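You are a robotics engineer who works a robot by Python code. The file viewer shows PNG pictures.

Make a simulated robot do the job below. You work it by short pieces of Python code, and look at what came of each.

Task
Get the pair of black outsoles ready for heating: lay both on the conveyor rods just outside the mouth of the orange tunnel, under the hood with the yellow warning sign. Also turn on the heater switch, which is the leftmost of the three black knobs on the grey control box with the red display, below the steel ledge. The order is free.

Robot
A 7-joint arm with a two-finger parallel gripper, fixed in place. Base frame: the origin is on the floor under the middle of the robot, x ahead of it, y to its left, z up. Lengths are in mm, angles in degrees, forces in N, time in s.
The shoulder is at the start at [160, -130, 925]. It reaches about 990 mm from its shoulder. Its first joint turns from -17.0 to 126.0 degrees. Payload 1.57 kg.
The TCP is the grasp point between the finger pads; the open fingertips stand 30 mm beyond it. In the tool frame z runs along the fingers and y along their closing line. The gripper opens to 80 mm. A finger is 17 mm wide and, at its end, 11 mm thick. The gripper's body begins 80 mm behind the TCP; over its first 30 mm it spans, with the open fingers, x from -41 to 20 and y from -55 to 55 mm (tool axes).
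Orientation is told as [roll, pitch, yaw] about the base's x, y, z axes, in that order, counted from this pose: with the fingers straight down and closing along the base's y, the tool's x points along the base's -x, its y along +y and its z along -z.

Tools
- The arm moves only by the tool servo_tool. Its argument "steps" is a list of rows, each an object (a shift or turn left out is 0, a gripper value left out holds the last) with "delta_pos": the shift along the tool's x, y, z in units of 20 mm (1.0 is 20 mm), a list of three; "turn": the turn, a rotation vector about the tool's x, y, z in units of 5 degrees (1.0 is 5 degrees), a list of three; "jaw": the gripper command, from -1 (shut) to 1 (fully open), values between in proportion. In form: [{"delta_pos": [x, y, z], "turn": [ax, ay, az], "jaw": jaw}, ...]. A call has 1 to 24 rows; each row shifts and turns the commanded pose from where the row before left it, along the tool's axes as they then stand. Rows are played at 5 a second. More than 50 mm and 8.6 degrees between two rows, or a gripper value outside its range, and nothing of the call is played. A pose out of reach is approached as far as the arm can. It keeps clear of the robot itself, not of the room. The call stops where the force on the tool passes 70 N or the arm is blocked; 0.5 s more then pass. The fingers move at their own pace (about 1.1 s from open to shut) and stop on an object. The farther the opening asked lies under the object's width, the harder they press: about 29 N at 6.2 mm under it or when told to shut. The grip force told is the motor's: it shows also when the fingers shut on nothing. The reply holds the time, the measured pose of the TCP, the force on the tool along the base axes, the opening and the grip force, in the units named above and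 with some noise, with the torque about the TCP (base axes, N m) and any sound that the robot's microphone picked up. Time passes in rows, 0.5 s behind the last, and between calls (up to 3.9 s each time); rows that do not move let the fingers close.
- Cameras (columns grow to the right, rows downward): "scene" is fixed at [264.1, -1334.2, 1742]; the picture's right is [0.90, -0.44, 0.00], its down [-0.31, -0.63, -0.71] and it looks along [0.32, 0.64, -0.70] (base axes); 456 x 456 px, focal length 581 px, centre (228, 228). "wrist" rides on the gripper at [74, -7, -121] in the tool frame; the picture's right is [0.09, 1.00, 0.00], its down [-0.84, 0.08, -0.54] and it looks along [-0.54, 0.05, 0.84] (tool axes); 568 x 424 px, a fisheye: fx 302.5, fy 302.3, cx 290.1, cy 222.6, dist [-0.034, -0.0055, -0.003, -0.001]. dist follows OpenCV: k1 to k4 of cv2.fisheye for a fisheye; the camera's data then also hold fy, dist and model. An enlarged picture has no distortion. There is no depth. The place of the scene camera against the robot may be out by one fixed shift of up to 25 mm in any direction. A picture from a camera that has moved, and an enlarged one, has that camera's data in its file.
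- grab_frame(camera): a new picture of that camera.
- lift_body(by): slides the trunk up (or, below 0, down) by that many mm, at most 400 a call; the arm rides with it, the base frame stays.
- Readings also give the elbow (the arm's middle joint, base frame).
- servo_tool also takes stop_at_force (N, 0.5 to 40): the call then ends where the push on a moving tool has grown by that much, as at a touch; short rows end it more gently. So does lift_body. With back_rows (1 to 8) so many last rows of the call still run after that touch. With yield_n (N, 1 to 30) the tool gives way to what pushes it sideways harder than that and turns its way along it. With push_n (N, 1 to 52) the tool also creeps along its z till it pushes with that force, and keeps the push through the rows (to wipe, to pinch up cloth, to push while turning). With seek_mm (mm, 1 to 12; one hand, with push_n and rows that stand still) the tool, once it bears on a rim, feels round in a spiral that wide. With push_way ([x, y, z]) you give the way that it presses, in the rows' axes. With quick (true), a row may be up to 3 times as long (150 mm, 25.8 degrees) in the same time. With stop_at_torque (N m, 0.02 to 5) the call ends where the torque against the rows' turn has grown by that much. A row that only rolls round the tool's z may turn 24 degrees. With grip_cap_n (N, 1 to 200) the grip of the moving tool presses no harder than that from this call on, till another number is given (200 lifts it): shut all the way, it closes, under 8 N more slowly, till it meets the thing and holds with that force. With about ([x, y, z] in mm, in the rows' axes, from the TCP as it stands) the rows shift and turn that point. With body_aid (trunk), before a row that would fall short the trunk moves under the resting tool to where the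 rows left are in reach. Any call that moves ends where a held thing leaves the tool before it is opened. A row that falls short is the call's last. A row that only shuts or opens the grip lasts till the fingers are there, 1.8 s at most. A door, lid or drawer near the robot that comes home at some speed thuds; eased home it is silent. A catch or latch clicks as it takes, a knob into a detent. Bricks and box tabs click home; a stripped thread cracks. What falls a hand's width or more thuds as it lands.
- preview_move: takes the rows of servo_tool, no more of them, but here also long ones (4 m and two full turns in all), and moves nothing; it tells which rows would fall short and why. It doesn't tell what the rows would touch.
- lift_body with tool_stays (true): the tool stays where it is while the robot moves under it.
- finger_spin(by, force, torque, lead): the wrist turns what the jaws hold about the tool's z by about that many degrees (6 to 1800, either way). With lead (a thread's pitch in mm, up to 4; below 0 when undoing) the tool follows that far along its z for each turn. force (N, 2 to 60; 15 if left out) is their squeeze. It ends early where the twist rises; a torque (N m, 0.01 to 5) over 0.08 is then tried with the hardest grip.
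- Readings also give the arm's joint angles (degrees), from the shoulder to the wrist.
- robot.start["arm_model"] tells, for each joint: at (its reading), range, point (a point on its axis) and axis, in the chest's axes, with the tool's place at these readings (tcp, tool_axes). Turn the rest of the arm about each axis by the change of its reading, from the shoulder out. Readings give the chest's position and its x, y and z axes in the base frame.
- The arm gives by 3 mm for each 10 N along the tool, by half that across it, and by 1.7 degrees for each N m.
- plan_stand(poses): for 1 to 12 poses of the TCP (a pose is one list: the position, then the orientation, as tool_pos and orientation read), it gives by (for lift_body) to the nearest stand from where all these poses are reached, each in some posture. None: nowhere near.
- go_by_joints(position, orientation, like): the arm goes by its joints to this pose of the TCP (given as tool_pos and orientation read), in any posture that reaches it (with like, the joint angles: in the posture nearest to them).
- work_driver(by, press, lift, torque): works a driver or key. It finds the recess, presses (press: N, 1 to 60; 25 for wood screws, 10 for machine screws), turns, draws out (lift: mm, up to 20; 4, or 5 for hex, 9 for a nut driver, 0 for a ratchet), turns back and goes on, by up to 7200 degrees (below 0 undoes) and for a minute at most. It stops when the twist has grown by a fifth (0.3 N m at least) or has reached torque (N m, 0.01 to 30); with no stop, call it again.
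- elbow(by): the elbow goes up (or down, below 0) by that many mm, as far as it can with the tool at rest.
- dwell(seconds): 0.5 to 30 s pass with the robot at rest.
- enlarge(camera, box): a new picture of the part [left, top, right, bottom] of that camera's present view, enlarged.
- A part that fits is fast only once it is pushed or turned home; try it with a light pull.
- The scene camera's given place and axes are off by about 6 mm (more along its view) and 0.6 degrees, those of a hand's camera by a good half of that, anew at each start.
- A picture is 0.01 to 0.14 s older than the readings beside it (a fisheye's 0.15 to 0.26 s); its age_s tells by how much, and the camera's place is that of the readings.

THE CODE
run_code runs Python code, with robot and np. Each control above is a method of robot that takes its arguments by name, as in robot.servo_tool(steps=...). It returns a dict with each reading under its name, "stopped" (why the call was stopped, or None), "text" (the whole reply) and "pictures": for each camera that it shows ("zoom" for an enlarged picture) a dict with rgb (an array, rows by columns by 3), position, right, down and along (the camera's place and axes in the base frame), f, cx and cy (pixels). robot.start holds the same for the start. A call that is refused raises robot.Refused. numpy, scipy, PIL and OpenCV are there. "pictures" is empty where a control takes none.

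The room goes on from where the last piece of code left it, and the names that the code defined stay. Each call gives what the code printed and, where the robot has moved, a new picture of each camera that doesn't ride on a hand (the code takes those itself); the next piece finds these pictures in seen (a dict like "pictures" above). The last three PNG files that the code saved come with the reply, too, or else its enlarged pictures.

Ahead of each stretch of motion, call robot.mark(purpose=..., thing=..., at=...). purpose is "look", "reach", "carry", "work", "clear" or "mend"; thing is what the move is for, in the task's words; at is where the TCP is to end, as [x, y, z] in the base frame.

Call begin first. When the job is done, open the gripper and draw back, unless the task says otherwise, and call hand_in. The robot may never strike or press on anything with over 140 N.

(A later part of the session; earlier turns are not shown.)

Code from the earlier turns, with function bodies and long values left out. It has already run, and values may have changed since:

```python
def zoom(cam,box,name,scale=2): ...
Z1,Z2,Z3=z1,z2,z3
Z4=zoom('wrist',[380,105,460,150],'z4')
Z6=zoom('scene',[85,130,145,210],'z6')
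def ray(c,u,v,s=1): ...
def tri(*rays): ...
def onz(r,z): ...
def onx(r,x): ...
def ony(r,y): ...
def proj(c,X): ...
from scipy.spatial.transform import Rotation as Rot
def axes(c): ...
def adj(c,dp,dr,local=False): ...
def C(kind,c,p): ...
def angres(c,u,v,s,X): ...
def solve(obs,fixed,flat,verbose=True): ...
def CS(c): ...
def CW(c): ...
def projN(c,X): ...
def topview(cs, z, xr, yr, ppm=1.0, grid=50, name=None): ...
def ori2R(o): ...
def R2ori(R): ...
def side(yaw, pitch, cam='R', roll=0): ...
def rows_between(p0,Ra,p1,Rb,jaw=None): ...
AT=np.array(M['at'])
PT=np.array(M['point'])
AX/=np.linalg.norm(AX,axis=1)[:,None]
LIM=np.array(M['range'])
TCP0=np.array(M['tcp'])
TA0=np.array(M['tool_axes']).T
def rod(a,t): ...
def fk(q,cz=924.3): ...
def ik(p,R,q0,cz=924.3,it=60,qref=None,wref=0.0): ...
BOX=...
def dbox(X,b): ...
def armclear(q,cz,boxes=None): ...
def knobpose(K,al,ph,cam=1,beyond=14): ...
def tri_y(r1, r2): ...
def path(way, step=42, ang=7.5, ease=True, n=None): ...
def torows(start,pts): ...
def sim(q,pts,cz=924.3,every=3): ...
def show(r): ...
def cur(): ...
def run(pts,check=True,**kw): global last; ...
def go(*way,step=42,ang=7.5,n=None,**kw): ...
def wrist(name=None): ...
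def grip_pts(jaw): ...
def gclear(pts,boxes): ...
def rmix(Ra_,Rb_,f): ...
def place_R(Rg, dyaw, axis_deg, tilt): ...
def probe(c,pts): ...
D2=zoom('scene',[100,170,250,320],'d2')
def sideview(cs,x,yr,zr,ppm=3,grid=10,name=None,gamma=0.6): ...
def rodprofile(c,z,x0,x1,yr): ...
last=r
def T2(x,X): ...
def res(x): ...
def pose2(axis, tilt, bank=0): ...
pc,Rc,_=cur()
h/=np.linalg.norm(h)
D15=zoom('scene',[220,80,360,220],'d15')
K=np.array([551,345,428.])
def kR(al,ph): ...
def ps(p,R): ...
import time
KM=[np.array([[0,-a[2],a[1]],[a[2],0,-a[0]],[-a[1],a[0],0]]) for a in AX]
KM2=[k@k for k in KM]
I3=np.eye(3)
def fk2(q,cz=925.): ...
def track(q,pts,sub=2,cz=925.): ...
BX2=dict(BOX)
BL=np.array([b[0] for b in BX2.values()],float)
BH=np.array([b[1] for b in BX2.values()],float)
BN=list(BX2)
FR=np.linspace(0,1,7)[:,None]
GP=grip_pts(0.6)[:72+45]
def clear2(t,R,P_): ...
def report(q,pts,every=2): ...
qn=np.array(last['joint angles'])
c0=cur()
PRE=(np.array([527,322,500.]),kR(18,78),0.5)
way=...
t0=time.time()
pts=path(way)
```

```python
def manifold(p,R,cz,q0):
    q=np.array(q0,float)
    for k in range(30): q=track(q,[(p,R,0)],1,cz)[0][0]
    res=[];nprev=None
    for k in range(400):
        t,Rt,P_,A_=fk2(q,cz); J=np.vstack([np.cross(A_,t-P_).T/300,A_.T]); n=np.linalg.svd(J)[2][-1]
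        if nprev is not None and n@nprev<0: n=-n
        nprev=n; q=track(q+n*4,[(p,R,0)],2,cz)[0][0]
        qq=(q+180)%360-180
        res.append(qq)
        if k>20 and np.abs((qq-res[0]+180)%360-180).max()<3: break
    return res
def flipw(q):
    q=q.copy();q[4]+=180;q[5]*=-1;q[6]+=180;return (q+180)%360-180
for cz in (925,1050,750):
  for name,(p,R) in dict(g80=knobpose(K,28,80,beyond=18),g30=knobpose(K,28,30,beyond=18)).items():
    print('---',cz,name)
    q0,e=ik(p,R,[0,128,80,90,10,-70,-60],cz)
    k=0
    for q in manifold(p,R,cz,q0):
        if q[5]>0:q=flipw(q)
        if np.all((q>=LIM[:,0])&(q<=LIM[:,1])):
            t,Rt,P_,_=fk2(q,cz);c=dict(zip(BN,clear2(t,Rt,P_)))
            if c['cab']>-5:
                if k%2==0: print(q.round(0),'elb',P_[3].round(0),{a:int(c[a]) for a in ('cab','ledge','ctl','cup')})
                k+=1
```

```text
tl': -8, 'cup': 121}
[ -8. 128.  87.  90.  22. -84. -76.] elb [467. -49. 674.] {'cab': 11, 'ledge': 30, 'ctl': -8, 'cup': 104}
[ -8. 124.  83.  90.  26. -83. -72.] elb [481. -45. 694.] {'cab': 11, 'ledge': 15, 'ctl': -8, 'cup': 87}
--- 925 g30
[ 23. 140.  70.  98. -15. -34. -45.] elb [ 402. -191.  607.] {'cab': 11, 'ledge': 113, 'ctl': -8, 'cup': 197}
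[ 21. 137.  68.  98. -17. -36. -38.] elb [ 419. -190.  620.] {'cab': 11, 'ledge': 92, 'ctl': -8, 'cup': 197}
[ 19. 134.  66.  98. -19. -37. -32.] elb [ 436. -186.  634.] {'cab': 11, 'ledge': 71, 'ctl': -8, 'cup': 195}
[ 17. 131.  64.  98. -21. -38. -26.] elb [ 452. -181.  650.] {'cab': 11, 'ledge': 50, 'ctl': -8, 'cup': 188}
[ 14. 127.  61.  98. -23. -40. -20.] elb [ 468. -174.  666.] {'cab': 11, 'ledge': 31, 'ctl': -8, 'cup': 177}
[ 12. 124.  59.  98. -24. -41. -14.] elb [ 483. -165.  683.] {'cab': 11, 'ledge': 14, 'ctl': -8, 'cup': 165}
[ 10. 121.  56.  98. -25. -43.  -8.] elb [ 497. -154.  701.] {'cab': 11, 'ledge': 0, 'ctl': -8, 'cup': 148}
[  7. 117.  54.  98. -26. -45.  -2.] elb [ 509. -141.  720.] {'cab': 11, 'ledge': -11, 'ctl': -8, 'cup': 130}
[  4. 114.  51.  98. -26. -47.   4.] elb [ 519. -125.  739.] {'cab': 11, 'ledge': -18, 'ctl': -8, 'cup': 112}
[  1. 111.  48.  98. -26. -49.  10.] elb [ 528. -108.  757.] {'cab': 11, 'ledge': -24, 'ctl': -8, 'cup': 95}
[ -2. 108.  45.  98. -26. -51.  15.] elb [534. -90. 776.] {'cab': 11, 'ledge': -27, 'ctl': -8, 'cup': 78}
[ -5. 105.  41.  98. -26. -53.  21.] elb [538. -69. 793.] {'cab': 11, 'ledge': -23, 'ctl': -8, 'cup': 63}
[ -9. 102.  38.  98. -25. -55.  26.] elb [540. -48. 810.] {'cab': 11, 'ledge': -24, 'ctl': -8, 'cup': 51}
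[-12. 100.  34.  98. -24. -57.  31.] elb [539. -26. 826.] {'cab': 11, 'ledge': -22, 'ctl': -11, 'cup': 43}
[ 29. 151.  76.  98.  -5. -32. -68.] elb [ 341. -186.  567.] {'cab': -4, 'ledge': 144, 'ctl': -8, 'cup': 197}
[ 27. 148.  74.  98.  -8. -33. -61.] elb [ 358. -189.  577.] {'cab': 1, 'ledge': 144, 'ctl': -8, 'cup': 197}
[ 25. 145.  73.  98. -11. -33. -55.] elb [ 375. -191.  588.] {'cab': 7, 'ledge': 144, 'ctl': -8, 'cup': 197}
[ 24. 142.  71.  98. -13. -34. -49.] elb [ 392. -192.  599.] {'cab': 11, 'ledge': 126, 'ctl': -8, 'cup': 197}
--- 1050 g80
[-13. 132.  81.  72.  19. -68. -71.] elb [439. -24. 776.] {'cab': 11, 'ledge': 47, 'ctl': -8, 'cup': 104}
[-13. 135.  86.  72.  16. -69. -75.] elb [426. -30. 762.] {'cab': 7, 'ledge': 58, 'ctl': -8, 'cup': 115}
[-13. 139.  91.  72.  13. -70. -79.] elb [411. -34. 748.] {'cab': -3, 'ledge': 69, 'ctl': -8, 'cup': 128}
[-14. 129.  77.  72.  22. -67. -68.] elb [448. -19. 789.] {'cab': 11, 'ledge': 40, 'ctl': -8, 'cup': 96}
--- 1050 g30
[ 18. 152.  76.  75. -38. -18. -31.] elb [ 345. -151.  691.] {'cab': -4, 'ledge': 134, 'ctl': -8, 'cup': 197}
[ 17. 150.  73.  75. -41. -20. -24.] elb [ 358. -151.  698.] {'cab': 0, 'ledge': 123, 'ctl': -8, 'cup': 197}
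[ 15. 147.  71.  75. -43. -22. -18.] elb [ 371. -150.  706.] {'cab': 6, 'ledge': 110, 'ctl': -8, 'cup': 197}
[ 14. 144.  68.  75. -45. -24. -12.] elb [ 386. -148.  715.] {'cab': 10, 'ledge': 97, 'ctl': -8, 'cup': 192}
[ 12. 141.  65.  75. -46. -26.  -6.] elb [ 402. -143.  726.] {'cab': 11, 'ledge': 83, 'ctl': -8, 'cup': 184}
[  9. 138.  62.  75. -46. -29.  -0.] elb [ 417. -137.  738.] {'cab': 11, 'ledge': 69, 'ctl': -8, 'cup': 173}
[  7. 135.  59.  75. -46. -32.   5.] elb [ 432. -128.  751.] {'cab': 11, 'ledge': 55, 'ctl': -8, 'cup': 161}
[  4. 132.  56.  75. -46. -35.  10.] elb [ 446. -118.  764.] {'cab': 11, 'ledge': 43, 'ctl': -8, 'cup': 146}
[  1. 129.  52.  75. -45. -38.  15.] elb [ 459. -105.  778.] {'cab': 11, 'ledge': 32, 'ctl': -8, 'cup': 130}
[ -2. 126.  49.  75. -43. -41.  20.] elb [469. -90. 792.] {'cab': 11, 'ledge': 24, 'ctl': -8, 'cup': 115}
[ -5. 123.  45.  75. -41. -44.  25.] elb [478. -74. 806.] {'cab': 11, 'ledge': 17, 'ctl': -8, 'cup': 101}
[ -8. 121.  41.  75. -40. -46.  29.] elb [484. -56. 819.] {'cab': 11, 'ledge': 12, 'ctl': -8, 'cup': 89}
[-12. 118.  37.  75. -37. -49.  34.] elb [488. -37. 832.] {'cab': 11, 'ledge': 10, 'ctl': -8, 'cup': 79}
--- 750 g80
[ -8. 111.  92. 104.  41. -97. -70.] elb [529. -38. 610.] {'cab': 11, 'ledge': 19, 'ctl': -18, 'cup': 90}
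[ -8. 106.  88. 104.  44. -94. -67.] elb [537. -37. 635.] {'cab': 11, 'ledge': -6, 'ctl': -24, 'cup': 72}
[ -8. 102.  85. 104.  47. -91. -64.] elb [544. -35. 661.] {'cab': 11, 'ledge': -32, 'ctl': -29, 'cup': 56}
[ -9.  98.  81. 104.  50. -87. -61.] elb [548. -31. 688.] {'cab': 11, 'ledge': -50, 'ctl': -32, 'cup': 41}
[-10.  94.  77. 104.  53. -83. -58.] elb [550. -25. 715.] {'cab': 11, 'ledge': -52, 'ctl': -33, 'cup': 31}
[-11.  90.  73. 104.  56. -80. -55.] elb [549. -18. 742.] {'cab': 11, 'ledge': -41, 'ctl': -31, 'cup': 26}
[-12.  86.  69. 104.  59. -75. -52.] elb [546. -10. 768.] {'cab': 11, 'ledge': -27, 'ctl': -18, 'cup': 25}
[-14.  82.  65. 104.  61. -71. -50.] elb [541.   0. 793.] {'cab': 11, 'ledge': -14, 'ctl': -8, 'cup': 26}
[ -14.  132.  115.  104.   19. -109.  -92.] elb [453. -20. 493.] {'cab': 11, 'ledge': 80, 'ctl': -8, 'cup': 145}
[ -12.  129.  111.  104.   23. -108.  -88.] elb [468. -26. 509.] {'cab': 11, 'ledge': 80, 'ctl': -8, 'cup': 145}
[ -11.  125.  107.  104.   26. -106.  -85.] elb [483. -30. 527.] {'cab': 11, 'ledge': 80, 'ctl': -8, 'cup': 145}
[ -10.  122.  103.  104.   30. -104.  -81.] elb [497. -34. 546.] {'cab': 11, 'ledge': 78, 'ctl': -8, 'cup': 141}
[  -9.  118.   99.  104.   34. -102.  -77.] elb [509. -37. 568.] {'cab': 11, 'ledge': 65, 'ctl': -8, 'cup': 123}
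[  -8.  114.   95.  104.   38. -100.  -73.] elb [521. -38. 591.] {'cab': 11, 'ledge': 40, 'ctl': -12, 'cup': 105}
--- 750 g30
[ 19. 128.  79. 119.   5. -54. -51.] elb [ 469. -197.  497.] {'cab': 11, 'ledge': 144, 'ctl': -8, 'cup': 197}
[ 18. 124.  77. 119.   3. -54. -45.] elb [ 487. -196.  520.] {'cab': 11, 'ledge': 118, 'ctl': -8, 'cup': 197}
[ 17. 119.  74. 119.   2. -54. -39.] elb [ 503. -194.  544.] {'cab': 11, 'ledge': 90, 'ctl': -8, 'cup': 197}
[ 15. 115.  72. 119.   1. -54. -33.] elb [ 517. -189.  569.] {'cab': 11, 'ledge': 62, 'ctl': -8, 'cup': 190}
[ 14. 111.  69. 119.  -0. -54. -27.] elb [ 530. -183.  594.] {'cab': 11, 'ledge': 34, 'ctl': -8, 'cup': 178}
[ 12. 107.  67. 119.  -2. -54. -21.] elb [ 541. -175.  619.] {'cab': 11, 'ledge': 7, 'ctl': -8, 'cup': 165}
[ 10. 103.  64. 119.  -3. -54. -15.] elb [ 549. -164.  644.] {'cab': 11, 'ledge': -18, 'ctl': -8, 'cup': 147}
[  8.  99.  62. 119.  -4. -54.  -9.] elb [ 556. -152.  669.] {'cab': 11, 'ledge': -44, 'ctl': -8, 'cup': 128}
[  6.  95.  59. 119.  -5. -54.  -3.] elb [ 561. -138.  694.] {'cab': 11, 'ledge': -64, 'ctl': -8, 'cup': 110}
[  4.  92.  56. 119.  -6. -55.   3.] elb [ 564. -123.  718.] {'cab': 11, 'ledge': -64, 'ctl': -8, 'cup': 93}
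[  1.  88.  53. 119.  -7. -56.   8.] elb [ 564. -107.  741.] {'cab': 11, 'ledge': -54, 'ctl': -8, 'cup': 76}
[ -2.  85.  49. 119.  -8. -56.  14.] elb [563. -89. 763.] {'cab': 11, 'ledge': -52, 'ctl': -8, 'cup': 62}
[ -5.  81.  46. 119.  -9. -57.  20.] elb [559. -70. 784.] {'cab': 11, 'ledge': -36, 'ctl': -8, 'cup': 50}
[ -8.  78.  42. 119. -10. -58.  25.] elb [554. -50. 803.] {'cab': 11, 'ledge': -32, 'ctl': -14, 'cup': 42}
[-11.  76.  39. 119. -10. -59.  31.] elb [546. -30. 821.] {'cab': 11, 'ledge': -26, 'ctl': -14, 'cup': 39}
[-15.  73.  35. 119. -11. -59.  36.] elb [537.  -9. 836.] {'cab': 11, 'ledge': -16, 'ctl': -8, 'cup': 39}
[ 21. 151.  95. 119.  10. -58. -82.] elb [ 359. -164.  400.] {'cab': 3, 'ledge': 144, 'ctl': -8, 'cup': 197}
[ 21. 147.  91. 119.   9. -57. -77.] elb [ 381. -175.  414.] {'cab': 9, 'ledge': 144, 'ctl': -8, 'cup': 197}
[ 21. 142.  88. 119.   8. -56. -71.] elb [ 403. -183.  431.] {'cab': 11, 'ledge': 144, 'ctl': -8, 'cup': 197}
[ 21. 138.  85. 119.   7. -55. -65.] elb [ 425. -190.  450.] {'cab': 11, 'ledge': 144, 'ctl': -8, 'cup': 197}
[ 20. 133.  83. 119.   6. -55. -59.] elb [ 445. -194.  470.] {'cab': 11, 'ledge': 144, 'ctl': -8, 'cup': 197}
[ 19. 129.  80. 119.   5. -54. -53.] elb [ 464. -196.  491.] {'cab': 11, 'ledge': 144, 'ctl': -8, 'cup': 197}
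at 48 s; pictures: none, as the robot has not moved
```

```python
def rng_(p,R,cz):
    q0,e=ik(p,R,[0,128,80,90,10,-70,-60],cz); L=[]
    for q in manifold(p,R,cz,q0):
        if q[5]>0:q=flipw(q)
        if np.all((q>=LIM[:,0])&(q<=LIM[:,1])):
            t,Rt,P_,_=fk2(q,cz);c=dict(zip(BN,clear2(t,Rt,P_)))
            if c['cab']>3: L.append((q,c['ledge']))
    if not L: return None
    Q=np.array([a for a,b in L]); return len(L),'j1',Q[:,0].min().round(0),Q[:,0].max().round(0),'j5',Q[:,4].min().round(0),Q[:,4].max().round(0),'ledge',int(min(b for a,b in L))
for cz in (1025,1050,1075,1100):
    for ph in (78,72,65,50,35,20):
        print(cz,ph,rng_(*knobpose(K,28,ph,beyond=18),cz))
```

```text
1025 78 (13, 'j1', np.float64(-15.0), np.float64(-9.0), 'j5', np.float64(11.0), np.float64(30.0), 'ledge', 19)
1025 72 (16, 'j1', np.float64(-14.0), np.float64(-5.0), 'j5', np.float64(8.0), np.float64(27.0), 'ledge', 15)
1025 65 (19, 'j1', np.float64(-14.0), np.float64(1.0), 'j5', np.float64(5.0), np.float64(20.0), 'ledge', 10)
1025 50 (24, 'j1', np.float64(-14.0), np.float64(12.0), 'j5', np.float64(-3.0), np.float64(-3.0), 'ledge', 3)
1025 35 (27, 'j1', np.float64(-14.0), np.float64(18.0), 'j5', np.float64(-30.0), np.float64(-20.0), 'ledge', 0)
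1025 20 (22, 'j1', np.float64(-14.0), np.float64(19.0), 'j5', np.float64(-72.0), np.float64(-45.0), 'ledge', 8)
1050 78 (9, 'j1', np.float64(-15.0), np.float64(-11.0), 'j5', np.float64(14.0), np.float64(26.0), 'ledge', 30)
1050 72 (14, 'j1', np.float64(-15.0), np.float64(-6.0), 'j5', np.float64(8.0), np.float64(25.0), 'ledge', 24)
1050 65 (17, 'j1', np.float64(-14.0), np.float64(-1.0), 'j5', np.float64(5.0), np.float64(18.0), 'ledge', 20)
1050 50 (23, 'j1', np.float64(-15.0), np.float64(9.0), 'j5', np.float64(-6.0), np.float64(-5.0), 'ledge', 12)
1050 35 (25, 'j1', np.float64(-14.0), np.float64(16.0), 'j5', np.float64(-34.0), np.float64(-26.0), 'ledge', 9)
1050 20 (20, 'j1', np.float64(-14.0), np.float64(15.0), 'j5', np.float64(-83.0), np.float64(-49.0), 'ledge', 19)
1075 78 (4, 'j1', np.float64(-15.0), np.float64(-14.0), 'j5', np.float64(15.0), np.float64(20.0), 'ledge', 47)
1075 72 (12, 'j1', np.float64(-15.0), np.float64(-8.0), 'j5', np.float64(8.0), np.float64(22.0), 'ledge', 35)
1075 65 (15, 'j1', np.float64(-15.0), np.float64(-3.0), 'j5', np.float64(5.0), np.float64(16.0), 'ledge', 30)
1075 50 (21, 'j1', np.float64(-15.0), np.float64(7.0), 'j5', np.float64(-8.0), np.float64(-7.0), 'ledge', 23)
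1075 35 (22, 'j1', np.float64(-14.0), np.float64(12.0), 'j5', np.float64(-39.0), np.float64(-32.0), 'ledge', 20)
1075 20 (19, 'j1', np.float64(-14.0), np.float64(10.0), 'j5', np.float64(-92.0), np.float64(-52.0), 'ledge', 32)
1100 78 None
1100 72 (7, 'j1', np.float64(-15.0), np.float64(-12.0), 'j5', np.float64(11.0), np.float64(18.0), 'ledge', 48)
1100 65 (11, 'j1', np.float64(-14.0), np.float64(-6.0), 'j5', np.float64(5.0), np.float64(14.0), 'ledge', 42)
1100 50 (19, 'j1', np.float64(-15.0), np.float64(3.0), 'j5', np.float64(-11.0), np.float64(-10.0), 'ledge', 34)
1100 35 (18, 'j1', np.float64(-15.0), np.float64(7.0), 'j5', np.float64(-46.0), np.float64(-36.0), 'ledge', 32)
1100 20 (16, 'j1', np.float64(-14.0), np.float64(3.0), 'j5', np.float64(-98.0), np.float64(-60.0), 'ledge', 50)
at 48 s; pictures: none, as the robot has not moved
```

```python
def track(q,pts,sub=2,cz=925.):
    out=[]
    for p,R,j in pts:
        for k in range(sub+1):
            t,Rt,P_,A_=fk2(q,cz)
            E=R@Rt.T; e=np.r_[(p-t)/300,0.5*np.array([E[2,1]-E[1,2],E[0,2]-E[2,0],E[1,0]-E[0,1]])]
            if k==sub: break
            d=(t-P_)/300
            J=np.empty((6,7));J[0]=A_[:,1]*d[:,2]-A_[:,2]*d[:,1];J[1]=A_[:,2]*d[:,0]-A_[:,0]*d[:,2];J[2]=A_[:,0]*d[:,1]-A_[:,1]*d[:,0];J[3:]=A_.T
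            dq=np.degrees(J.T@np.linalg.solve(J@J.T+2e-4*np.eye(6),e))
            if CLAMP:
                qn_=np.clip(q+dq,LIM[:,0],LIM[:,1]);bad=qn_!=q+dq
                if bad.any():
                    fx=np.where(bad,qn_-q,0);e2=e-J@np.radians(fx);Jf=J*(~bad)
                    dq=fx+np.degrees(Jf.T@np.linalg.solve(Jf@Jf.T+2e-4*np.eye(6),e2))
                    dq=np.clip(q+dq,LIM[:,0],LIM[:,1])-q
            q=q+dq
        out.append((q,np.abs(e).max()*300,t,Rt,P_))
    return out
CLAMP=True;CZ=1060.
def report(q,pts,every=2,cz=CZ):
    for i,(qq,e,t,R,P_) in enumerate(track(q,pts,3,cz)):
        if i%every==0 or i==len(pts)-1:
            c=clear2(t,R,P_);k=np.argsort(c)[:2]
            print(i,t.round(0),round(e,1),qq.round(0),'elb',P_[3].round(0),[(BN[a],int(c[a])) for a in k])
    return qq
cL=(c0[0]+[0,0,135],c0[1],0.7)
V3=(np.array([518,110,525.]),kR(12,62),0.5); PRE=(np.array([526,305,500.]),kR(16,70),0.5)
def mk(x):
    R1=Rot.from_rotvec(np.radians(x[3:6])).as_matrix()@rmix(cL[1],V3[1],0.45)
    R2=Rot.from_rotvec(np.radians(x[9:12])).as_matrix()@rmix(cL[1],V3[1],0.9)
    return [cL,(np.array([640,-270,850.])+x[0:3]*4,R1,0.6),(np.array([510,-90,670.])+x[6:9]*4,R2,0.5),V3]
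def cost(x):
    way=mk(x);pts=path(way,step=46,ang=8,ease=False)
    tr=track(qn,pts,2,CZ);c=len(pts)*0.5
    c+=sum(np.linalg.norm(b[0]-a[0]) for a,b in zip(way,way[1:]))/60+sum(np.degrees(Rot.from_matrix(a[1].T@b[1]).magnitude()) for a,b in zip(way,way[1:]))/10
    qp=qn
    for q,e,t,R,P_ in tr:
        cl=clear2(t,R,P_);need=np.array([10 if n=='cab' else 12 if n=='ctl' else 28 for n in BN])
        c+=np.maximum(need-cl,0).sum()*0.3+max(e-1.5,0)*0.5+max(q[3]-143,0)*0.5+max(np.abs(q-qp).max()-14,0)*0.2;qp=q
    c+=max(q[5]+20,0)*0.6+max(abs(q[4])-60,0)*0.2
    return c
rng=np.random.default_rng(1);t0=time.time()
mu=np.zeros(12);sg=np.ones(12)*16;best=(1e9,None)
for it in range(22):
    Xs=mu+sg*rng.standard_normal((70,12))
    if best[1] is not None: Xs[0]=best[1]
    cs=np.array([cost(x) for x in Xs]);k=np.argsort(cs)[:10]
    if cs[k[0]]<best[0]:best=(cs[k[0]],Xs[k[0]].copy())
    mu=Xs[k].mean(0);sg=0.6*sg+0.4*(Xs[k].std(0)+0.7)
    if time.time()-t0>50:break
print(it,best[0],best[1].round(0),time.time()-t0)
way=mk(best[1]);pts=path(way+[PRE],step=46,ang=8);print(len(pts));report(qn,pts,1)
for w_ in way: print(w_[0].round(0),w_[1][:,2].round(2),w_[1][:,0].round(2))
```

```text
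11 29.881162212163215 [  7. -10.   7.  -7.  13.  12.  -7.   4.   6.  -2.  12.   3.] 53.05610775947571
25
0 [ 849. -396.  914.] 0.0 [ 47.  68.  19.  62.  59.  64. -36.] elb [ 436. -402. 1179.] [('hood', 57), ('soles', 127)]
1 [ 806. -381.  911.] 0.0 [ 47.  62.  17.  70.  55.  65. -40.] elb [ 423. -397. 1214.] [('hood', 58), ('soles', 130)]
2 [ 766. -365.  905.] 0.0 [ 47.  58.  15.  78.  50.  64. -42.] elb [ 414. -386. 1244.] [('hood', 61), ('ledge', 133)]
3 [ 728. -347.  897.] 0.0 [ 46.  54.  13.  85.  46.  63. -45.] elb [ 408. -372. 1269.] [('hood', 73), ('ledge', 125)]
4 [ 693. -328.  888.] 0.0 [ 44.  50.  11.  91.  42.  61. -46.] elb [ 406. -356. 1290.] [('hood', 91), ('ledge', 116)]
5 [ 663. -307.  878.] 0.0 [ 41.  47.  10.  97.  38.  58. -47.] elb [ 405. -338. 1307.] [('hood', 101), ('ledge', 107)]
6 [ 633. -284.  865.] 0.0 [ 42.  45.  10. 105.  39.  53. -51.] elb [ 397. -331. 1320.] [('ledge', 95), ('hood', 128)]
7 [ 602. -258.  847.] 0.0 [ 42.  43.  11. 112.  40.  47. -55.] elb [ 392. -326. 1328.] [('ledge', 77), ('phone', 116)]
8 [ 572. -230.  826.] 0.0 [ 42.  43.  13. 120.  42.  40. -59.] elb [ 392. -325. 1329.] [('ledge', 56), ('phone', 85)]
9 [ 545. -200.  801.] 0.0 [ 42.  44.  16. 126.  46.  32. -64.] elb [ 396. -330. 1322.] [('ledge', 34), ('phone', 58)]
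10 [ 520. -169.  775.] 0.0 [ 43.  48.  20. 131.  51.  22. -70.] elb [ 404. -342. 1305.] [('ledge', 33), ('phone', 58)]
11 [ 501. -138.  748.] 0.0 [ 46.  53.  27. 135.  56.  11. -76.] elb [ 412. -364. 1274.] [('ledge', 48), ('phone', 69)]
12 [ 488. -106.  721.] 0.0 [ 50.  62.  35. 136.  59.  -2. -80.] elb [ 418. -398. 1222.] [('ledge', 56), ('phone', 78)]
13 [484. -76. 695.] 0.0 [ 51.  71.  41. 136.  58. -14. -80.] elb [ 427. -417. 1162.] [('ledge', 47), ('phone', 70)]
14 [486. -46. 666.] 0.0 [ 52.  82.  45. 135.  52. -25. -78.] elb [ 431. -430. 1090.] [('ledge', 40), ('phone', 64)]
15 [491. -16. 632.] 0.0 [ 50.  91.  46. 131.  45. -32. -75.] elb [ 440. -421. 1028.] [('ledge', 33), ('ctl', 57)]
16 [499.  14. 597.] 0.0 [ 47.  98.  47. 127.  40. -36. -74.] elb [ 449. -401.  975.] [('ledge', 27), ('ctl', 42)]
17 [507.  45. 564.] 0.0 [ 44. 105.  47. 122.  35. -39. -73.] elb [ 455. -376.  931.] [('ctl', 20), ('ledge', 25)]
18 [514.  78. 539.] 0.0 [ 40. 110.  49. 117.  31. -41. -72.] elb [ 460. -347.  896.] [('ctl', 15), ('cab', 19)]
19 [518. 113. 524.] 0.0 [ 36. 115.  51. 114.  29. -44. -71.] elb [ 466. -316.  870.] [('ctl', 14), ('cab', 15)]
20 [521. 151. 516.] 0.0 [ 30. 118.  54. 110.  28. -48. -70.] elb [ 476. -276.  854.] [('ctl', 13), ('cab', 16)]
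21 [523. 192. 509.] 0.0 [ 23. 120.  58. 106.  29. -52. -69.] elb [ 485. -232.  840.] [('ctl', 12), ('cab', 16)]
22 [525. 236. 503.] 0.0 [ 15. 122.  62. 100.  30. -55. -68.] elb [ 490. -183.  832.] [('ctl', 11), ('cab', 16)]
23 [526. 281. 500.] 0.0 [  7. 123.  67.  94.  31. -57. -68.] elb [ 492. -132.  828.] [('ctl', 12), ('cab', 16)]
24 [526. 305. 500.] 0.0 [  2. 123.  69.  90.  32. -58. -68.] elb [ 491. -105.  828.] [('ctl', 12), ('cab', 15)]
[ 870. -403.  914.] [ 0.66  0.67 -0.33] [-0.73  0.68 -0.08]
[ 667. -310.  879.] [ 0.17  0.64 -0.75] [-0.97  0.24 -0.02]
[483. -75. 694.] [ 0.05  0.49 -0.87] [-0.99  0.1   0.  ]
[518. 110. 525.] [ 0.21  0.46 -0.86] [-0.98  0.1  -0.18]
at 48 s; pictures: none, as the robot has not moved
```

```python
robot.mark(purpose='clear',thing='second black outsole',at=[870,-403,914])
r=robot.lift_body(by=135); last=r; show(r)
qn=np.array(last['joint angles']);CZ=last['chest position'][2]
cL=cur()
way=mk(best[1]);pts=path(way,step=46,ang=8);print(len(pts))
report(qn,pts,4,CZ)
print(probe(cL,pts))
tail=[PRE,(*knobpose(K+[-6,-8,30],24,72,beyond=18),0.5),(*knobpose(K,28,72,beyond=18),0.5)]
print(robot.preview_move(steps=torows(cL,pts+tail[:24-len(pts)]))['text'])
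```

```text
{'stopped': None, 'clock': 50.5, 'tool_pos': [870.3, -402.7, 913.0], 'orientation': [70.7, -4.8, -42.9], 'force': [0.3, 0.3, 0.3], 'torque': [0.0, 0.02, -0.01], 'finger_gap': 68.2, 'grasp_force': 0.0, 'joint angles': [45.7, 70.4, 19.4, 56.7, 61.1, 64.5, -34.4], 'elbow': [444.0, -397.7, 1156.6], 'chest position': [161.6, -0.7, 1057.0]}
20
0 [ 848. -396.  913.] 0.0 [ 46.  67.  18.  62.  59.  65. -36.] elb [ 436. -401. 1178.] [('hood', 58), ('soles', 125)]
4 [ 690. -326.  886.] 0.0 [ 43.  49.  10.  91.  42.  61. -47.] elb [ 406. -351. 1291.] [('hood', 92), ('ledge', 115)]
8 [ 567. -224.  822.] 0.0 [ 41.  43.  13. 121.  43.  39. -60.] elb [ 392. -322. 1328.] [('ledge', 53), ('phone', 79)]
12 [486. -98. 714.] 0.0 [ 50.  64.  37. 137.  61.  -6. -82.] elb [ 418. -405. 1205.] [('ledge', 55), ('phone', 74)]
16 [490.  28. 603.] 0.0 [ 47. 100.  48. 129.  38. -40. -73.] elb [ 448. -398.  961.] [('ledge', 37), ('ctl', 43)]
19 [518. 110. 525.] 0.0 [ 37. 114.  51. 114.  29. -44. -71.] elb [ 465. -319.  870.] [('ctl', 14), ('cab', 15)]
['every row is in reach', (170, 'every row is in reach'), (-170, 'every row is in reach')]
would fall short: row 23 (row 23: the arm would meet the robot's body; short by 32.0 mm and 4.0 degrees; the last pose is in reach with the trunk moved by -50.0 mm; with body_aid the robot looks for a place from which the rows are in reach)
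at 50 s; pictures: scene
```

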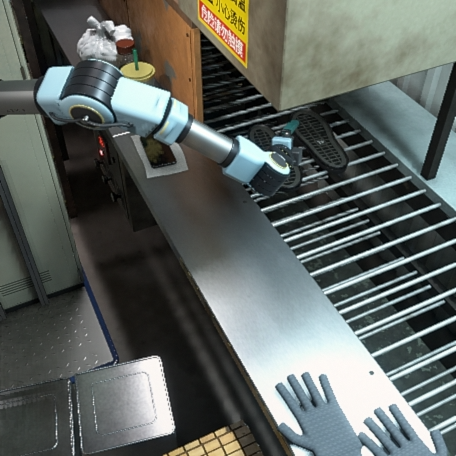

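```python
for al in (22,25,28):
    print(al,[(ph,ps(*knobpose(K,al,ph,beyond=18))[4:]) for ph in (10,20,30,50,60,65,72)])
short=[w_ for w_ in pts[1::2]]
for al,ph in [(28,72),(28,65),(28,60),(25,65),(25,72),(22,65),(22,72)]:
    tail=[(np.array([526,290,490.]),kR(16,ph),0.5),(*knobpose(K+[-6,-8,25],al-4,ph,beyond=18),0.5)]+[(*knobpose(K,al,f,beyond=18),0.5) for f in np.linspace(ph,ph-56,8)]
    print(al,ph,robot.preview_move(steps=torows(cL,short+tail))['text'][:170])
```

```text
22 [(10, '-200.0'), (20, '-100.0'), (30, '-100.0'), (50, '-100.0'), (60, '-100.0'), (65, '-100.0'), (72, '-100.0')]
25 [(10, '-200.0'), (20, '-100.0'), (30, '-100.0'), (50, '-100.0'), (60, '-100.0'), (65, '-100.0'), (72, '-100.0')]
28 [(10, '-200.0'), (20, '-100.0'), (30, '-100.0'), (50, '-100.0'), (60, '-100.0'), (65, '-100.0'), (72, '-100.0')]
28 72 would fall short: row 13, 14, 15, 16, 17, 18, 19, 20 (row 13: the arm would meet the robot's body; short by 15.0 mm and 2.0 degrees; the last pose is in reach with the tr
28 65 would fall short: row 13, 14, 15, 16, 17, 18, 19, 20 (row 13: the arm would meet the robot's body; short by 5.0 mm and 1.0 degrees; the last pose is in reach with the tru
28 60 would fall short: row 14, 15, 16, 17, 18, 19, 20 (row 14: the arm would meet the robot's body; short by 2.0 mm and 7.0 degrees; the last pose is in reach with the trunk m
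25 65 would fall short: row 14, 15, 16, 17, 18, 19, 20 (row 14: the arm would meet the robot's body; short by 1.0 mm and 4.0 degrees; the last pose is in reach with the trunk m
25 72 would fall short: row 13, 14, 15, 16, 17, 18, 19, 20 (row 13: the arm would meet the robot's body; short by 14.0 mm and 2.0 degrees; the last pose is in reach with the tr
22 65 would fall short: row 14, 15, 16, 17, 18, 19, 20 (row 14: the arm would meet the robot's body; short by 1.0 mm and 3.0 degrees; the last pose is in reach with the trunk m
22 72 would fall short: row 13, 14, 15, 16, 17, 18, 19, 20 (row 13: the arm would meet the robot's body; short by 9.0 mm and 1.0 degrees; the last pose is in reach with the tru
at 50 s; pictures: scene
```

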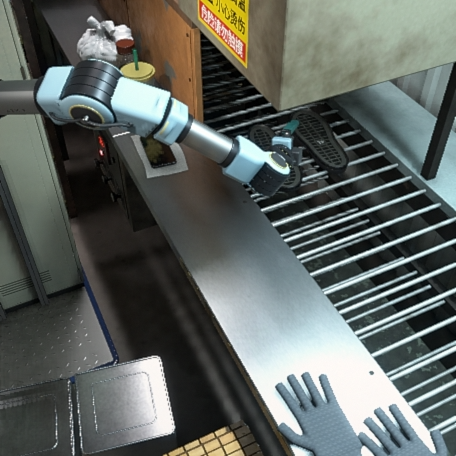

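```python
def feas(p,R,cz):
    q0,e=ik(p,R,[0,118,60,90,10,-70,-60],cz); L=[]
    for q in manifold(p,R,cz,q0):
        if q[5]>0:q=flipw(q)
        if np.all((q>=LIM[:,0])&(q<=LIM[:,1])): L.append(q)
    return np.array(L)
for al,ph in [(22,20),(22,40),(22,60),(22,72),(28,30),(28,72)]:
    p,R=knobpose(K,al,ph,beyond=18)
    for dz in range(0,140,10):
        if ps(p+[0,0,dz],R)=='by: 0.0': break
    Q=feas(p+[0,0,dz],R,CZ); q=Q[np.argmin(Q[:,1])]
    print(al,ph,'first ok dz',dz,'min j2 posture',q.round(0),fk2(q,CZ)[2][3].round(0))
F1=zoom('scene',[0,60,150,300],'f1')
```

```text
22 20 first ok dz 90 min j2 posture [-15. 105.  27.  86. -44. -59.  54.] [522. -15. 916.]
22 40 first ok dz 40 min j2 posture [-15. 106.  33.  85. -23. -42.  28.] [520. -12. 916.]
22 60 first ok dz 40 min j2 posture [-15. 105.  44.  85.  18. -40. -18.] [522.  -5. 926.]
22 72 first ok dz 70 min j2 posture [-15. 105.  53.  86.  39. -51. -43.] [523.  -1. 934.]
28 30 first ok dz 60 min j2 posture [-15. 108.  32.  86. -30. -55.  36.] [515. -14. 900.]
28 72 first ok dz 60 min j2 posture [-15. 109.  56.  85.  31. -58. -41.] [512.  -3. 903.]
f1 1.90 times; it has an f, cx and cy of its own (456, 456, 3) {'position': array([  264.1, -1334.2,  1742. ]), 'right': array([ 0.8968, -0.4425,  0.    ]), 'down': array([-0.3099, -0.6281, -0.7137]), 'along': array([ 0.3158,  0.6401, -0.7004]), 'f': 1104.3, 'cx': 433.2, 'cy': 319.2, 'age_s': 0.074}
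at 50 s; pictures: scene, f1.png
```

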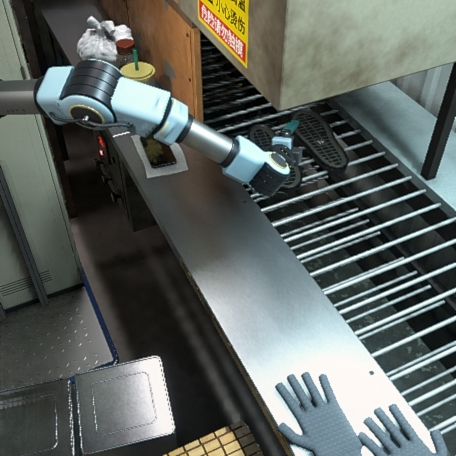

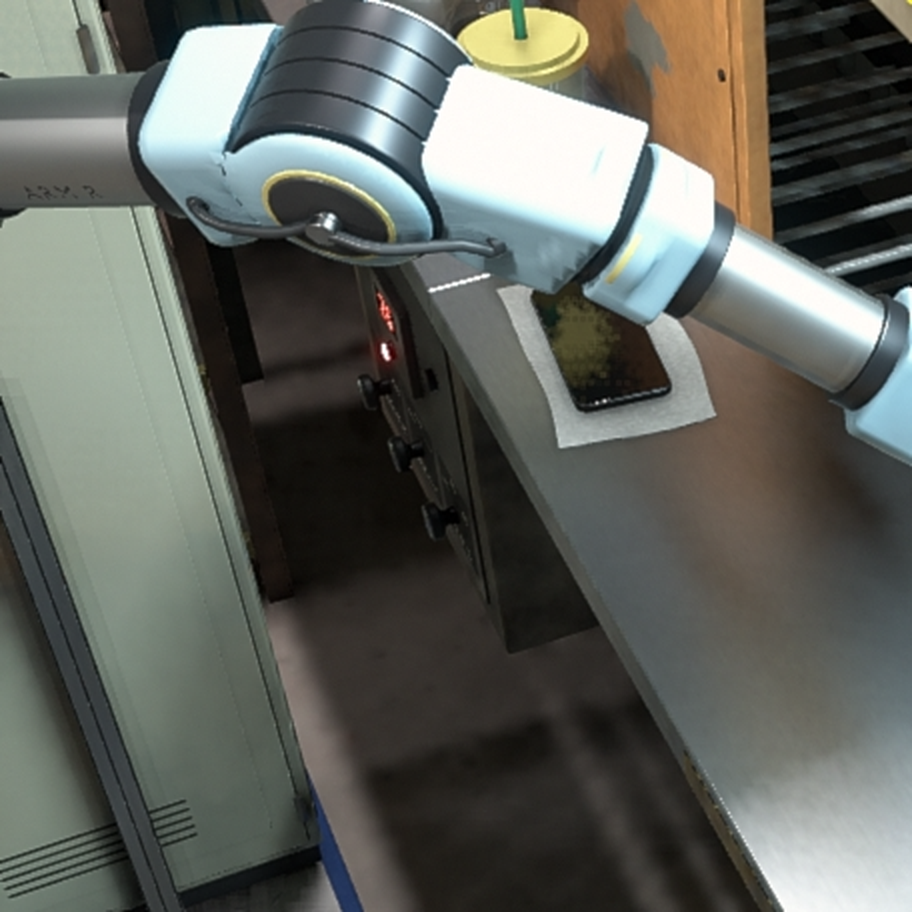

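```python
LIM[1,1]=112
BX2['ctl']=([572,70,360],[800,430,700]);BX2['disp']=([554,195,505],[580,292,610]);BX2['knobs']=([544,120,410],[580,265,448])
BL=np.array([b[0] for b in BX2.values()],float);BH=np.array([b[1] for b in BX2.values()],float);BN=list(BX2)
CLAMP=False
for cz in (1010,980,950,900,800,700,620,560,500,440):
    for ph in (74,50,27):
        p,R=knobpose(K,28,ph,beyond=18)
        q0=None
        for tr in range(20):
            q0,e=ik(p,R,np.array([0,90,80,100,20,-70,-50])+(rng.standard_normal(7)*25 if tr else 0),cz)
            if e<1:break
        L=[]
        for q in manifold(p,R,cz,q0):
            if q[5]>0:q=flipw(q)
            if np.all((q>=LIM[:,0])&(q<=LIM[:,1])):
                t,Rt,P_,_=fk2(q,cz);c=dict(zip(BN,clear2(t,Rt,P_)))
                if c['cab']>3: L.append((q,min(c['ledge'],c['ctl']+20),P_[3]))
        L.sort(key=lambda a:a[0][1])
        print(cz,ph,len(L),'j2:clr',[(int(a[0][1]),int(a[1])) for a in L[::3]+L[-1:]])
CLAMP=True
```

```text
1010 74 0 j2:clr []
1010 50 5 j2:clr [(106, 14), (110, 2), (111, 1)]
1010 27 1 j2:clr [(111, -1), (111, -1)]
980 74 3 j2:clr [(108, 8), (111, 2)]
980 50 7 j2:clr [(103, 6), (107, -6), (111, -10), (111, -10)]
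980 27 5 j2:clr [(107, -10), (110, -10), (111, -9)]
950 74 5 j2:clr [(104, 2), (110, -7), (110, -7)]
950 50 10 j2:clr [(98, 6), (102, -9), (107, -18), (111, -14), (111, -14)]
950 27 8 j2:clr [(102, -16), (106, -17), (110, -18), (111, -19)]
900 74 9 j2:clr [(97, 0), (102, -17), (107, -20), (111, -20)]
900 50 13 j2:clr [(91, 1), (96, -17), (101, -28), (106, -30), (110, -27), (110, -27)]
900 27 12 j2:clr [(96, -24), (99, -27), (104, -34), (108, -29), (110, -29)]
800 74 14 j2:clr [(83, -2), (89, -26), (95, -41), (102, -47), (109, -27), (111, -15)]
800 50 20 j2:clr [(76, 9), (81, -11), (86, -32), (91, -39), (97, -51), (103, -52), (109, -22), (111, -8)]
800 27 20 j2:clr [(81, -25), (85, -33), (89, -44), (94, -51), (99, -58), (104, -46), (110, -11), (111, -5)]
700 74 21 j2:clr [(68, 13), (74, -12), (80, -36), (87, -58), (94, -43), (100, -1), (107, 9), (111, 15)]
700 50 26 j2:clr [(61, 27), (65, 6), (70, -16), (76, -32), (82, -52), (88, -67), (95, -28), (102, 13), (109, 27), (111, 27)]
700 27 26 j2:clr [(67, -13), (71, -24), (75, -40), (80, -52), (85, -68), (91, -47), (97, -8), (103, 27), (109, 27), (110, 27)]
620 74 28 j2:clr [(55, 27), (61, 12), (67, -11), (73, -42), (79, -54), (86, -20), (91, -2), (98, 0), (104, 6), (110, 15), (110, 15)]
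620 50 32 j2:clr [(48, 27), (52, 27), (57, 11), (62, -9), (68, -31), (74, -56), (81, -47), (88, -1), (94, 27), (101, 27), (108, 27), (110, 27)]
620 27 32 j2:clr [(54, 14), (57, 0), (62, -13), (66, -33), (72, -51), (77, -61), (83, -27), (89, 14), (96, 27), (103, 27), (109, 27), (111, 27)]
560 74 30 j2:clr [(47, 27), (52, 27), (58, 6), (64, -23), (71, -40), (77, -21), (84, -1), (91, -1), (97, 1), (102, 7), (106, 12)]
560 50 37 j2:clr [(38, 27), (41, 27), (45, 27), (50, 22), (56, 3), (62, -23), (69, -44), (76, -27), (83, 18), (90, 27), (97, 27), (104, 27), (111, 27), (111, 27)]
560 27 37 j2:clr [(43, 27), (47, 27), (51, 14), (55, -2), (60, -18), (65, -38), (71, -46), (77, -12), (84, 27), (91, 27), (98, 27), (103, 27), (110, 27), (110, 27)]
500 74 30 j2:clr [(40, 27), (45, 27), (51, 25), (57, 0), (63, -19), (69, -10), (76, 6), (81, 1), (87, 0), (93, 2), (97, 4)]
500 50 37 j2:clr [(35, 27), (39, 27), (45, 27), (51, 15), (58, -9), (64, -26), (72, 0), (79, 27), (85, 27), (92, 27), (99, 27), (105, 24), (110, 21), (110, 21)]
500 27 42 j2:clr [(34, 27), (37, 27), (40, 27), (44, 27), (49, 18), (54, 0), (59, -17), (65, -23), (71, 4), (78, 27), (85, 27), (92, 27), (99, 27), (106, 27), (111, 27)]
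440 74 27 j2:clr [(38, 27), (44, 27), (49, 27), (56, 8), (62, 10), (68, 19), (75, 9), (81, 4), (86, 3), (90, 2)]
440 50 39 j2:clr [(32, 27), (37, 27), (44, 27), (50, 20), (57, 1), (64, 16), (71, 27), (78, 27), (85, 27), (91, 27), (97, 19), (102, 11), (107, 11), (110, 17)]
440 27 44 j2:clr [(29, 27), (32, 27), (36, 27), (40, 27), (45, 27), (50, 21), (55, 5), (61, 10), (68, 27), (75, 27), (82, 27), (89, 27), (96, 27), (103, 27), (109, 27), (111, 27)]
at 50 s; pictures: none, as the robot has not moved
```

```python
print('box side front edge',[onx(ray(CS(Z1),*uv,2),578) for uv in [(440,505),(470,700),(492,905)]])
print('bottom corner',tri(ray(CS(D2),205,375,2),ray(CW(Z3),22,545,2)))
print('panel edge',tri(ray(CS(D2),172,297,2),ray(CW(Z3),100,560,2)))
print('panel top',onx(ray(CW(Z3),172,752,2),572))
print('knob',tri(ray(CS(Z6),232,378,2),ray(CW(Z4),1136-500,1136-612,2)),'root',tri(ray(CS(Z6),312,360,2),ray(CW(Z4),1136-535,1136-485,2)))
def armonly(t,R,P_):
    S=np.vstack([P_[1]+(P_[3]-P_[1])*FR[3:],P_[3]+(P_[4]-P_[3])*FR[::3],P_[4]+(P_[5]-P_[4])*FR])
    rad=np.r_[[50,50,58,62],[62,58,50],[45,36,36,36,45,48,50]]
    D=np.maximum(BL[:,None]-S[None],S[None]-BH[:,None])
    return dict(zip(BN,(np.linalg.norm(np.maximum(D,0),axis=-1)+np.minimum(D.max(-1),0)-rad).min(1)))
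CLAMP=False
for cz in (660,500,430):
    for ph in (66,42,18):
        p,R=knobpose(K,28,ph,beyond=18)
        for tr in range(20):
            q0,e=ik(p,R,np.array([0,90,80,100,20,-70,-50])+(rng.standard_normal(7)*25 if tr else 0),cz)
            if e<1:break
        L=[]
        for q in manifold(p,R,cz,q0):
            if q[5]>0:q=flipw(q)
            if np.all((q>=LIM[:,0])&(q<=LIM[:,1])):
                t,Rt,P_,_=fk2(q,cz);c=armonly(t,Rt,P_)
                if c['cab']>3: L.append((q,c,P_[3]))
        L.sort(key=lambda a:a[0][1])
        print('--',cz,ph)
        for a in L[::5]+L[-1:]: print('   ',a[0].astype(int),a[2].astype(int),[int(a[1][k]) for k in ('ledge','ctl','cab')])
CLAMP=True
```

```text
box side front edge [array([578. ,  59.9, 624.2]), array([578. ,  61.8, 510.8]), array([578. ,  83.8, 362.3])]
bottom corner (array([576.6,  52.2, 331.2]), [0.7, 0.7])
panel edge (array([574. ,  88.6, 361.2]), [1.1, 1.1])
panel top [572.   86.  652.2]
knob (array([545.3, 341.9, 427. ]), [0.0, 0.0]) root (array([571.8, 346.9, 421.4]), [0.0, 0.0])
-- 660 66
    [-14  57  53 114  61 -47 -29] [494 -10 855] [42, 65, 11]
    [ -8  66  64 114  60 -57 -36] [528 -39 803] [0, 22, 11]
    [ -4  77  74 114  56 -67 -43] [551 -62 738] [-43, -11, 11]
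    [ -2  88  83 114  52 -78 -51] [561 -76 666] [-42, -11, 11]
    [ -1  98  91 114  47 -86 -58] [557 -79 601] [22, -7, 11]
    [ -2 109  99 114  40 -95 -67] [539 -73 531] [79, 0, 11]
    [ -3 111 101 114  38 -96 -69] [534 -71 518] [82, 1, 11]
-- 660 42
    [-14  55  41 123  13 -45  22] [492 -18 862] [31, 55, 11]
    [ -7  62  51 123  18 -47   9] [522 -54 825] [0, 28, 11]
    [ -1  70  60 123  22 -51  -3] [546 -89 775] [-28, 20, 11]
    [  3  80  68 123  25 -56 -17] [ 561 -120  713] [-64, 28, 11]
    [  7  91  76 123  26 -62 -30] [ 564 -142  642] [-18, 30, 11]
    [  9 102  83 123  26 -68 -43] [ 553 -154  567] [56, 37, 11]
    [  9 109  88 123  26 -71 -50] [ 539 -155  522] [103, 43, 11]
-- 660 18
    [-14  63  32 125 -18 -66  51] [518 -13 808] [-5, 10, 11]
    [ -5  70  43 125 -17 -62  38] [544 -64 768] [-37, 18, 11]
    [  1  78  52 125 -16 -59  25] [ 560 -112  716] [-63, 37, 11]
    [  8  87  60 125 -13 -55  11] [ 564 -153  656] [-32, 47, 11]
    [ 12  97  67 125 -10 -53  -3] [ 555 -183  591] [32, 54, 11]
    [ 16 107  73 125  -5 -51 -18] [ 535 -203  526] [99, 60, 11]
    [ 17 111  75 125  -4 -51 -22] [ 526 -206  506] [120, 62, 11]
-- 500 66
    [ -9  38  61 111  92 -42 -51] [418 -53 802] [74, 85, 10]
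    [ -3  47  73 111  86 -52 -51] [463 -72 762] [35, 56, 11]
    [ -1  58  83 111  80 -64 -53] [504 -84 708] [-7, 26, 11]
    [  0  69  92 111  74 -76 -55] [536 -86 643] [-13, 7, 11]
    [ -1  79 100 111  68 -87 -59] [554 -78 578] [38, -5, 11]
    [ -4  90 109 111  60 -98 -65] [558 -60 509] [77, -16, 11]
    [  -8  100  117  111   52 -108  -71] [549 -33 447] [85, -15, 11]
    [ -12  105  123  111   46 -113  -76] [538 -15 414] [86, -7, 11]
-- 500 42
    [ -7  33  50 124  32 -26  16] [396 -68 822] [85, 85, 4]
    [ -1  39  60 124  39 -31   3] [428 -90 801] [60, 84, 11]
    [  3  46  69 124  46 -37  -8] [ 464 -114  766] [32, 73, 11]
    [  7  56  78 124  49 -46 -19] [ 502 -136  716] [-5, 57, 11]
    [  9  67  86 124  51 -55 -29] [ 535 -150  651] [-19, 44, 11]
    [  8  79  94 124  50 -65 -39] [ 557 -152  575] [48, 35, 11]
    [  7  91 102 124  47 -76 -48] [ 564 -141  496] [110, 30, 11]
    [  3 103 110 124  43 -85 -57] [ 557 -118  422] [117, 30, 11]
    [  0 111 118 124  39 -92 -65] [541 -93 370] [117, 23, 11]
-- 500 18
    [-13  37  36 131 -11 -52  63] [416 -44 801] [65, 84, 11]
    [ -4  42  48 131  -7 -50  52] [450 -78 778] [42, 72, 11]
    [  2  49  58 131  -2 -49  39] [ 483 -113  743] [14, 69, 11]
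    [  8  58  67 131   2 -49  25] [ 513 -144  698] [-16, 62, 11]
    [ 11  68  75 131   8 -50  11] [ 537 -170  641] [-12, 57, 11]
    [ 14  78  81 131  13 -53  -3] [ 553 -188  576] [47, 54, 11]
    [ 14  89  88 131  17 -56 -17] [ 559 -196  503] [120, 53, 11]
    [ 14 100  94 131  20 -60 -30] [ 554 -192  432] [176, 55, 11]
    [ 12 111 102 131  22 -65 -44] [ 536 -176  359] [177, 58, 11]
    [ 12 111 102 131  22 -65 -44] [ 536 -176  359] [177, 58, 11]
-- 430 66
    [ -3  36  71 107 102 -47 -62] [408 -79 746] [74, 85, 9]
    [  0  46  82 107  94 -58 -60] [454 -91 705] [39, 62, 11]
    [  0  56  91 107  87 -70 -60] [497 -95 652] [8, 35, 11]
    [  0  67 100 107  79 -82 -61] [529 -87 590] [32, 12, 11]
    [ -3  78 109 107  71 -94 -64] [549 -68 524] [74, -6, 11]
    [  -7   88  117  107   63 -105  -69] [553 -40 461] [83, -18, 11]
    [ -12   95  124  107   56 -113  -74] [547 -13 416] [86, -13, 11]
-- 430 42
    [  2  29  64 121  55 -21  -6] [ 373 -104  773] [98, 85, 5]
    [  7  36  74 121  61 -29 -16] [ 413 -127  746] [69, 85, 11]
    [ 10  47  83 121  63 -39 -26] [ 459 -148  702] [34, 78, 11]
    [ 11  58  91 121  63 -51 -34] [ 504 -160  641] [8, 60, 11]
    [ 10  70  99 121  61 -63 -41] [ 538 -159  571] [54, 45, 11]
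    [  7  82 107 121  58 -74 -48] [ 559 -143  496] [108, 33, 11]
    [  3  92 114 121  54 -84 -55] [ 564 -119  431] [117, 27, 11]
    [ -1 102 122 121  48 -94 -63] [557 -83 366] [117, 12, 11]
    [  -8  110  132  121   41 -102  -71] [537 -42 312] [117, 0, 11]
    [  -8  110  132  121   41 -102  -71] [537 -42 312] [117, 0, 11]
-- 430 18
    [ -5  29  46 130  -8 -42  64] [376 -82 769] [94, 85, 5]
    [  2  34  57 130  -2 -41  52] [ 408 -110  749] [71, 85, 11]
    [  8  41  67 130   4 -41  39] [ 442 -137  720] [49, 82, 11]
    [ 12  50  75 130  11 -42  25] [ 475 -163  681] [21, 74, 11]
    [ 15  59  82 130  18 -45  10] [ 507 -183  632] [12, 66, 11]
    [ 15  69  88 130  24 -49  -3] [ 533 -196  571] [55, 60, 11]
    [ 15  80  95 130  28 -54 -17] [ 552 -199  501] [122, 56, 11]
    [ 13  91 102 130  31 -61 -30] [ 560 -189  425] [176, 52, 11]
    [ 10 102 108 130  31 -67 -41] [ 556 -169  357] [177, 51, 11]
    [  7 110 115 130  31 -73 -50] [ 544 -143  302] [177, 50, 11]
at 50 s; pictures: none, as the robot has not moved
```

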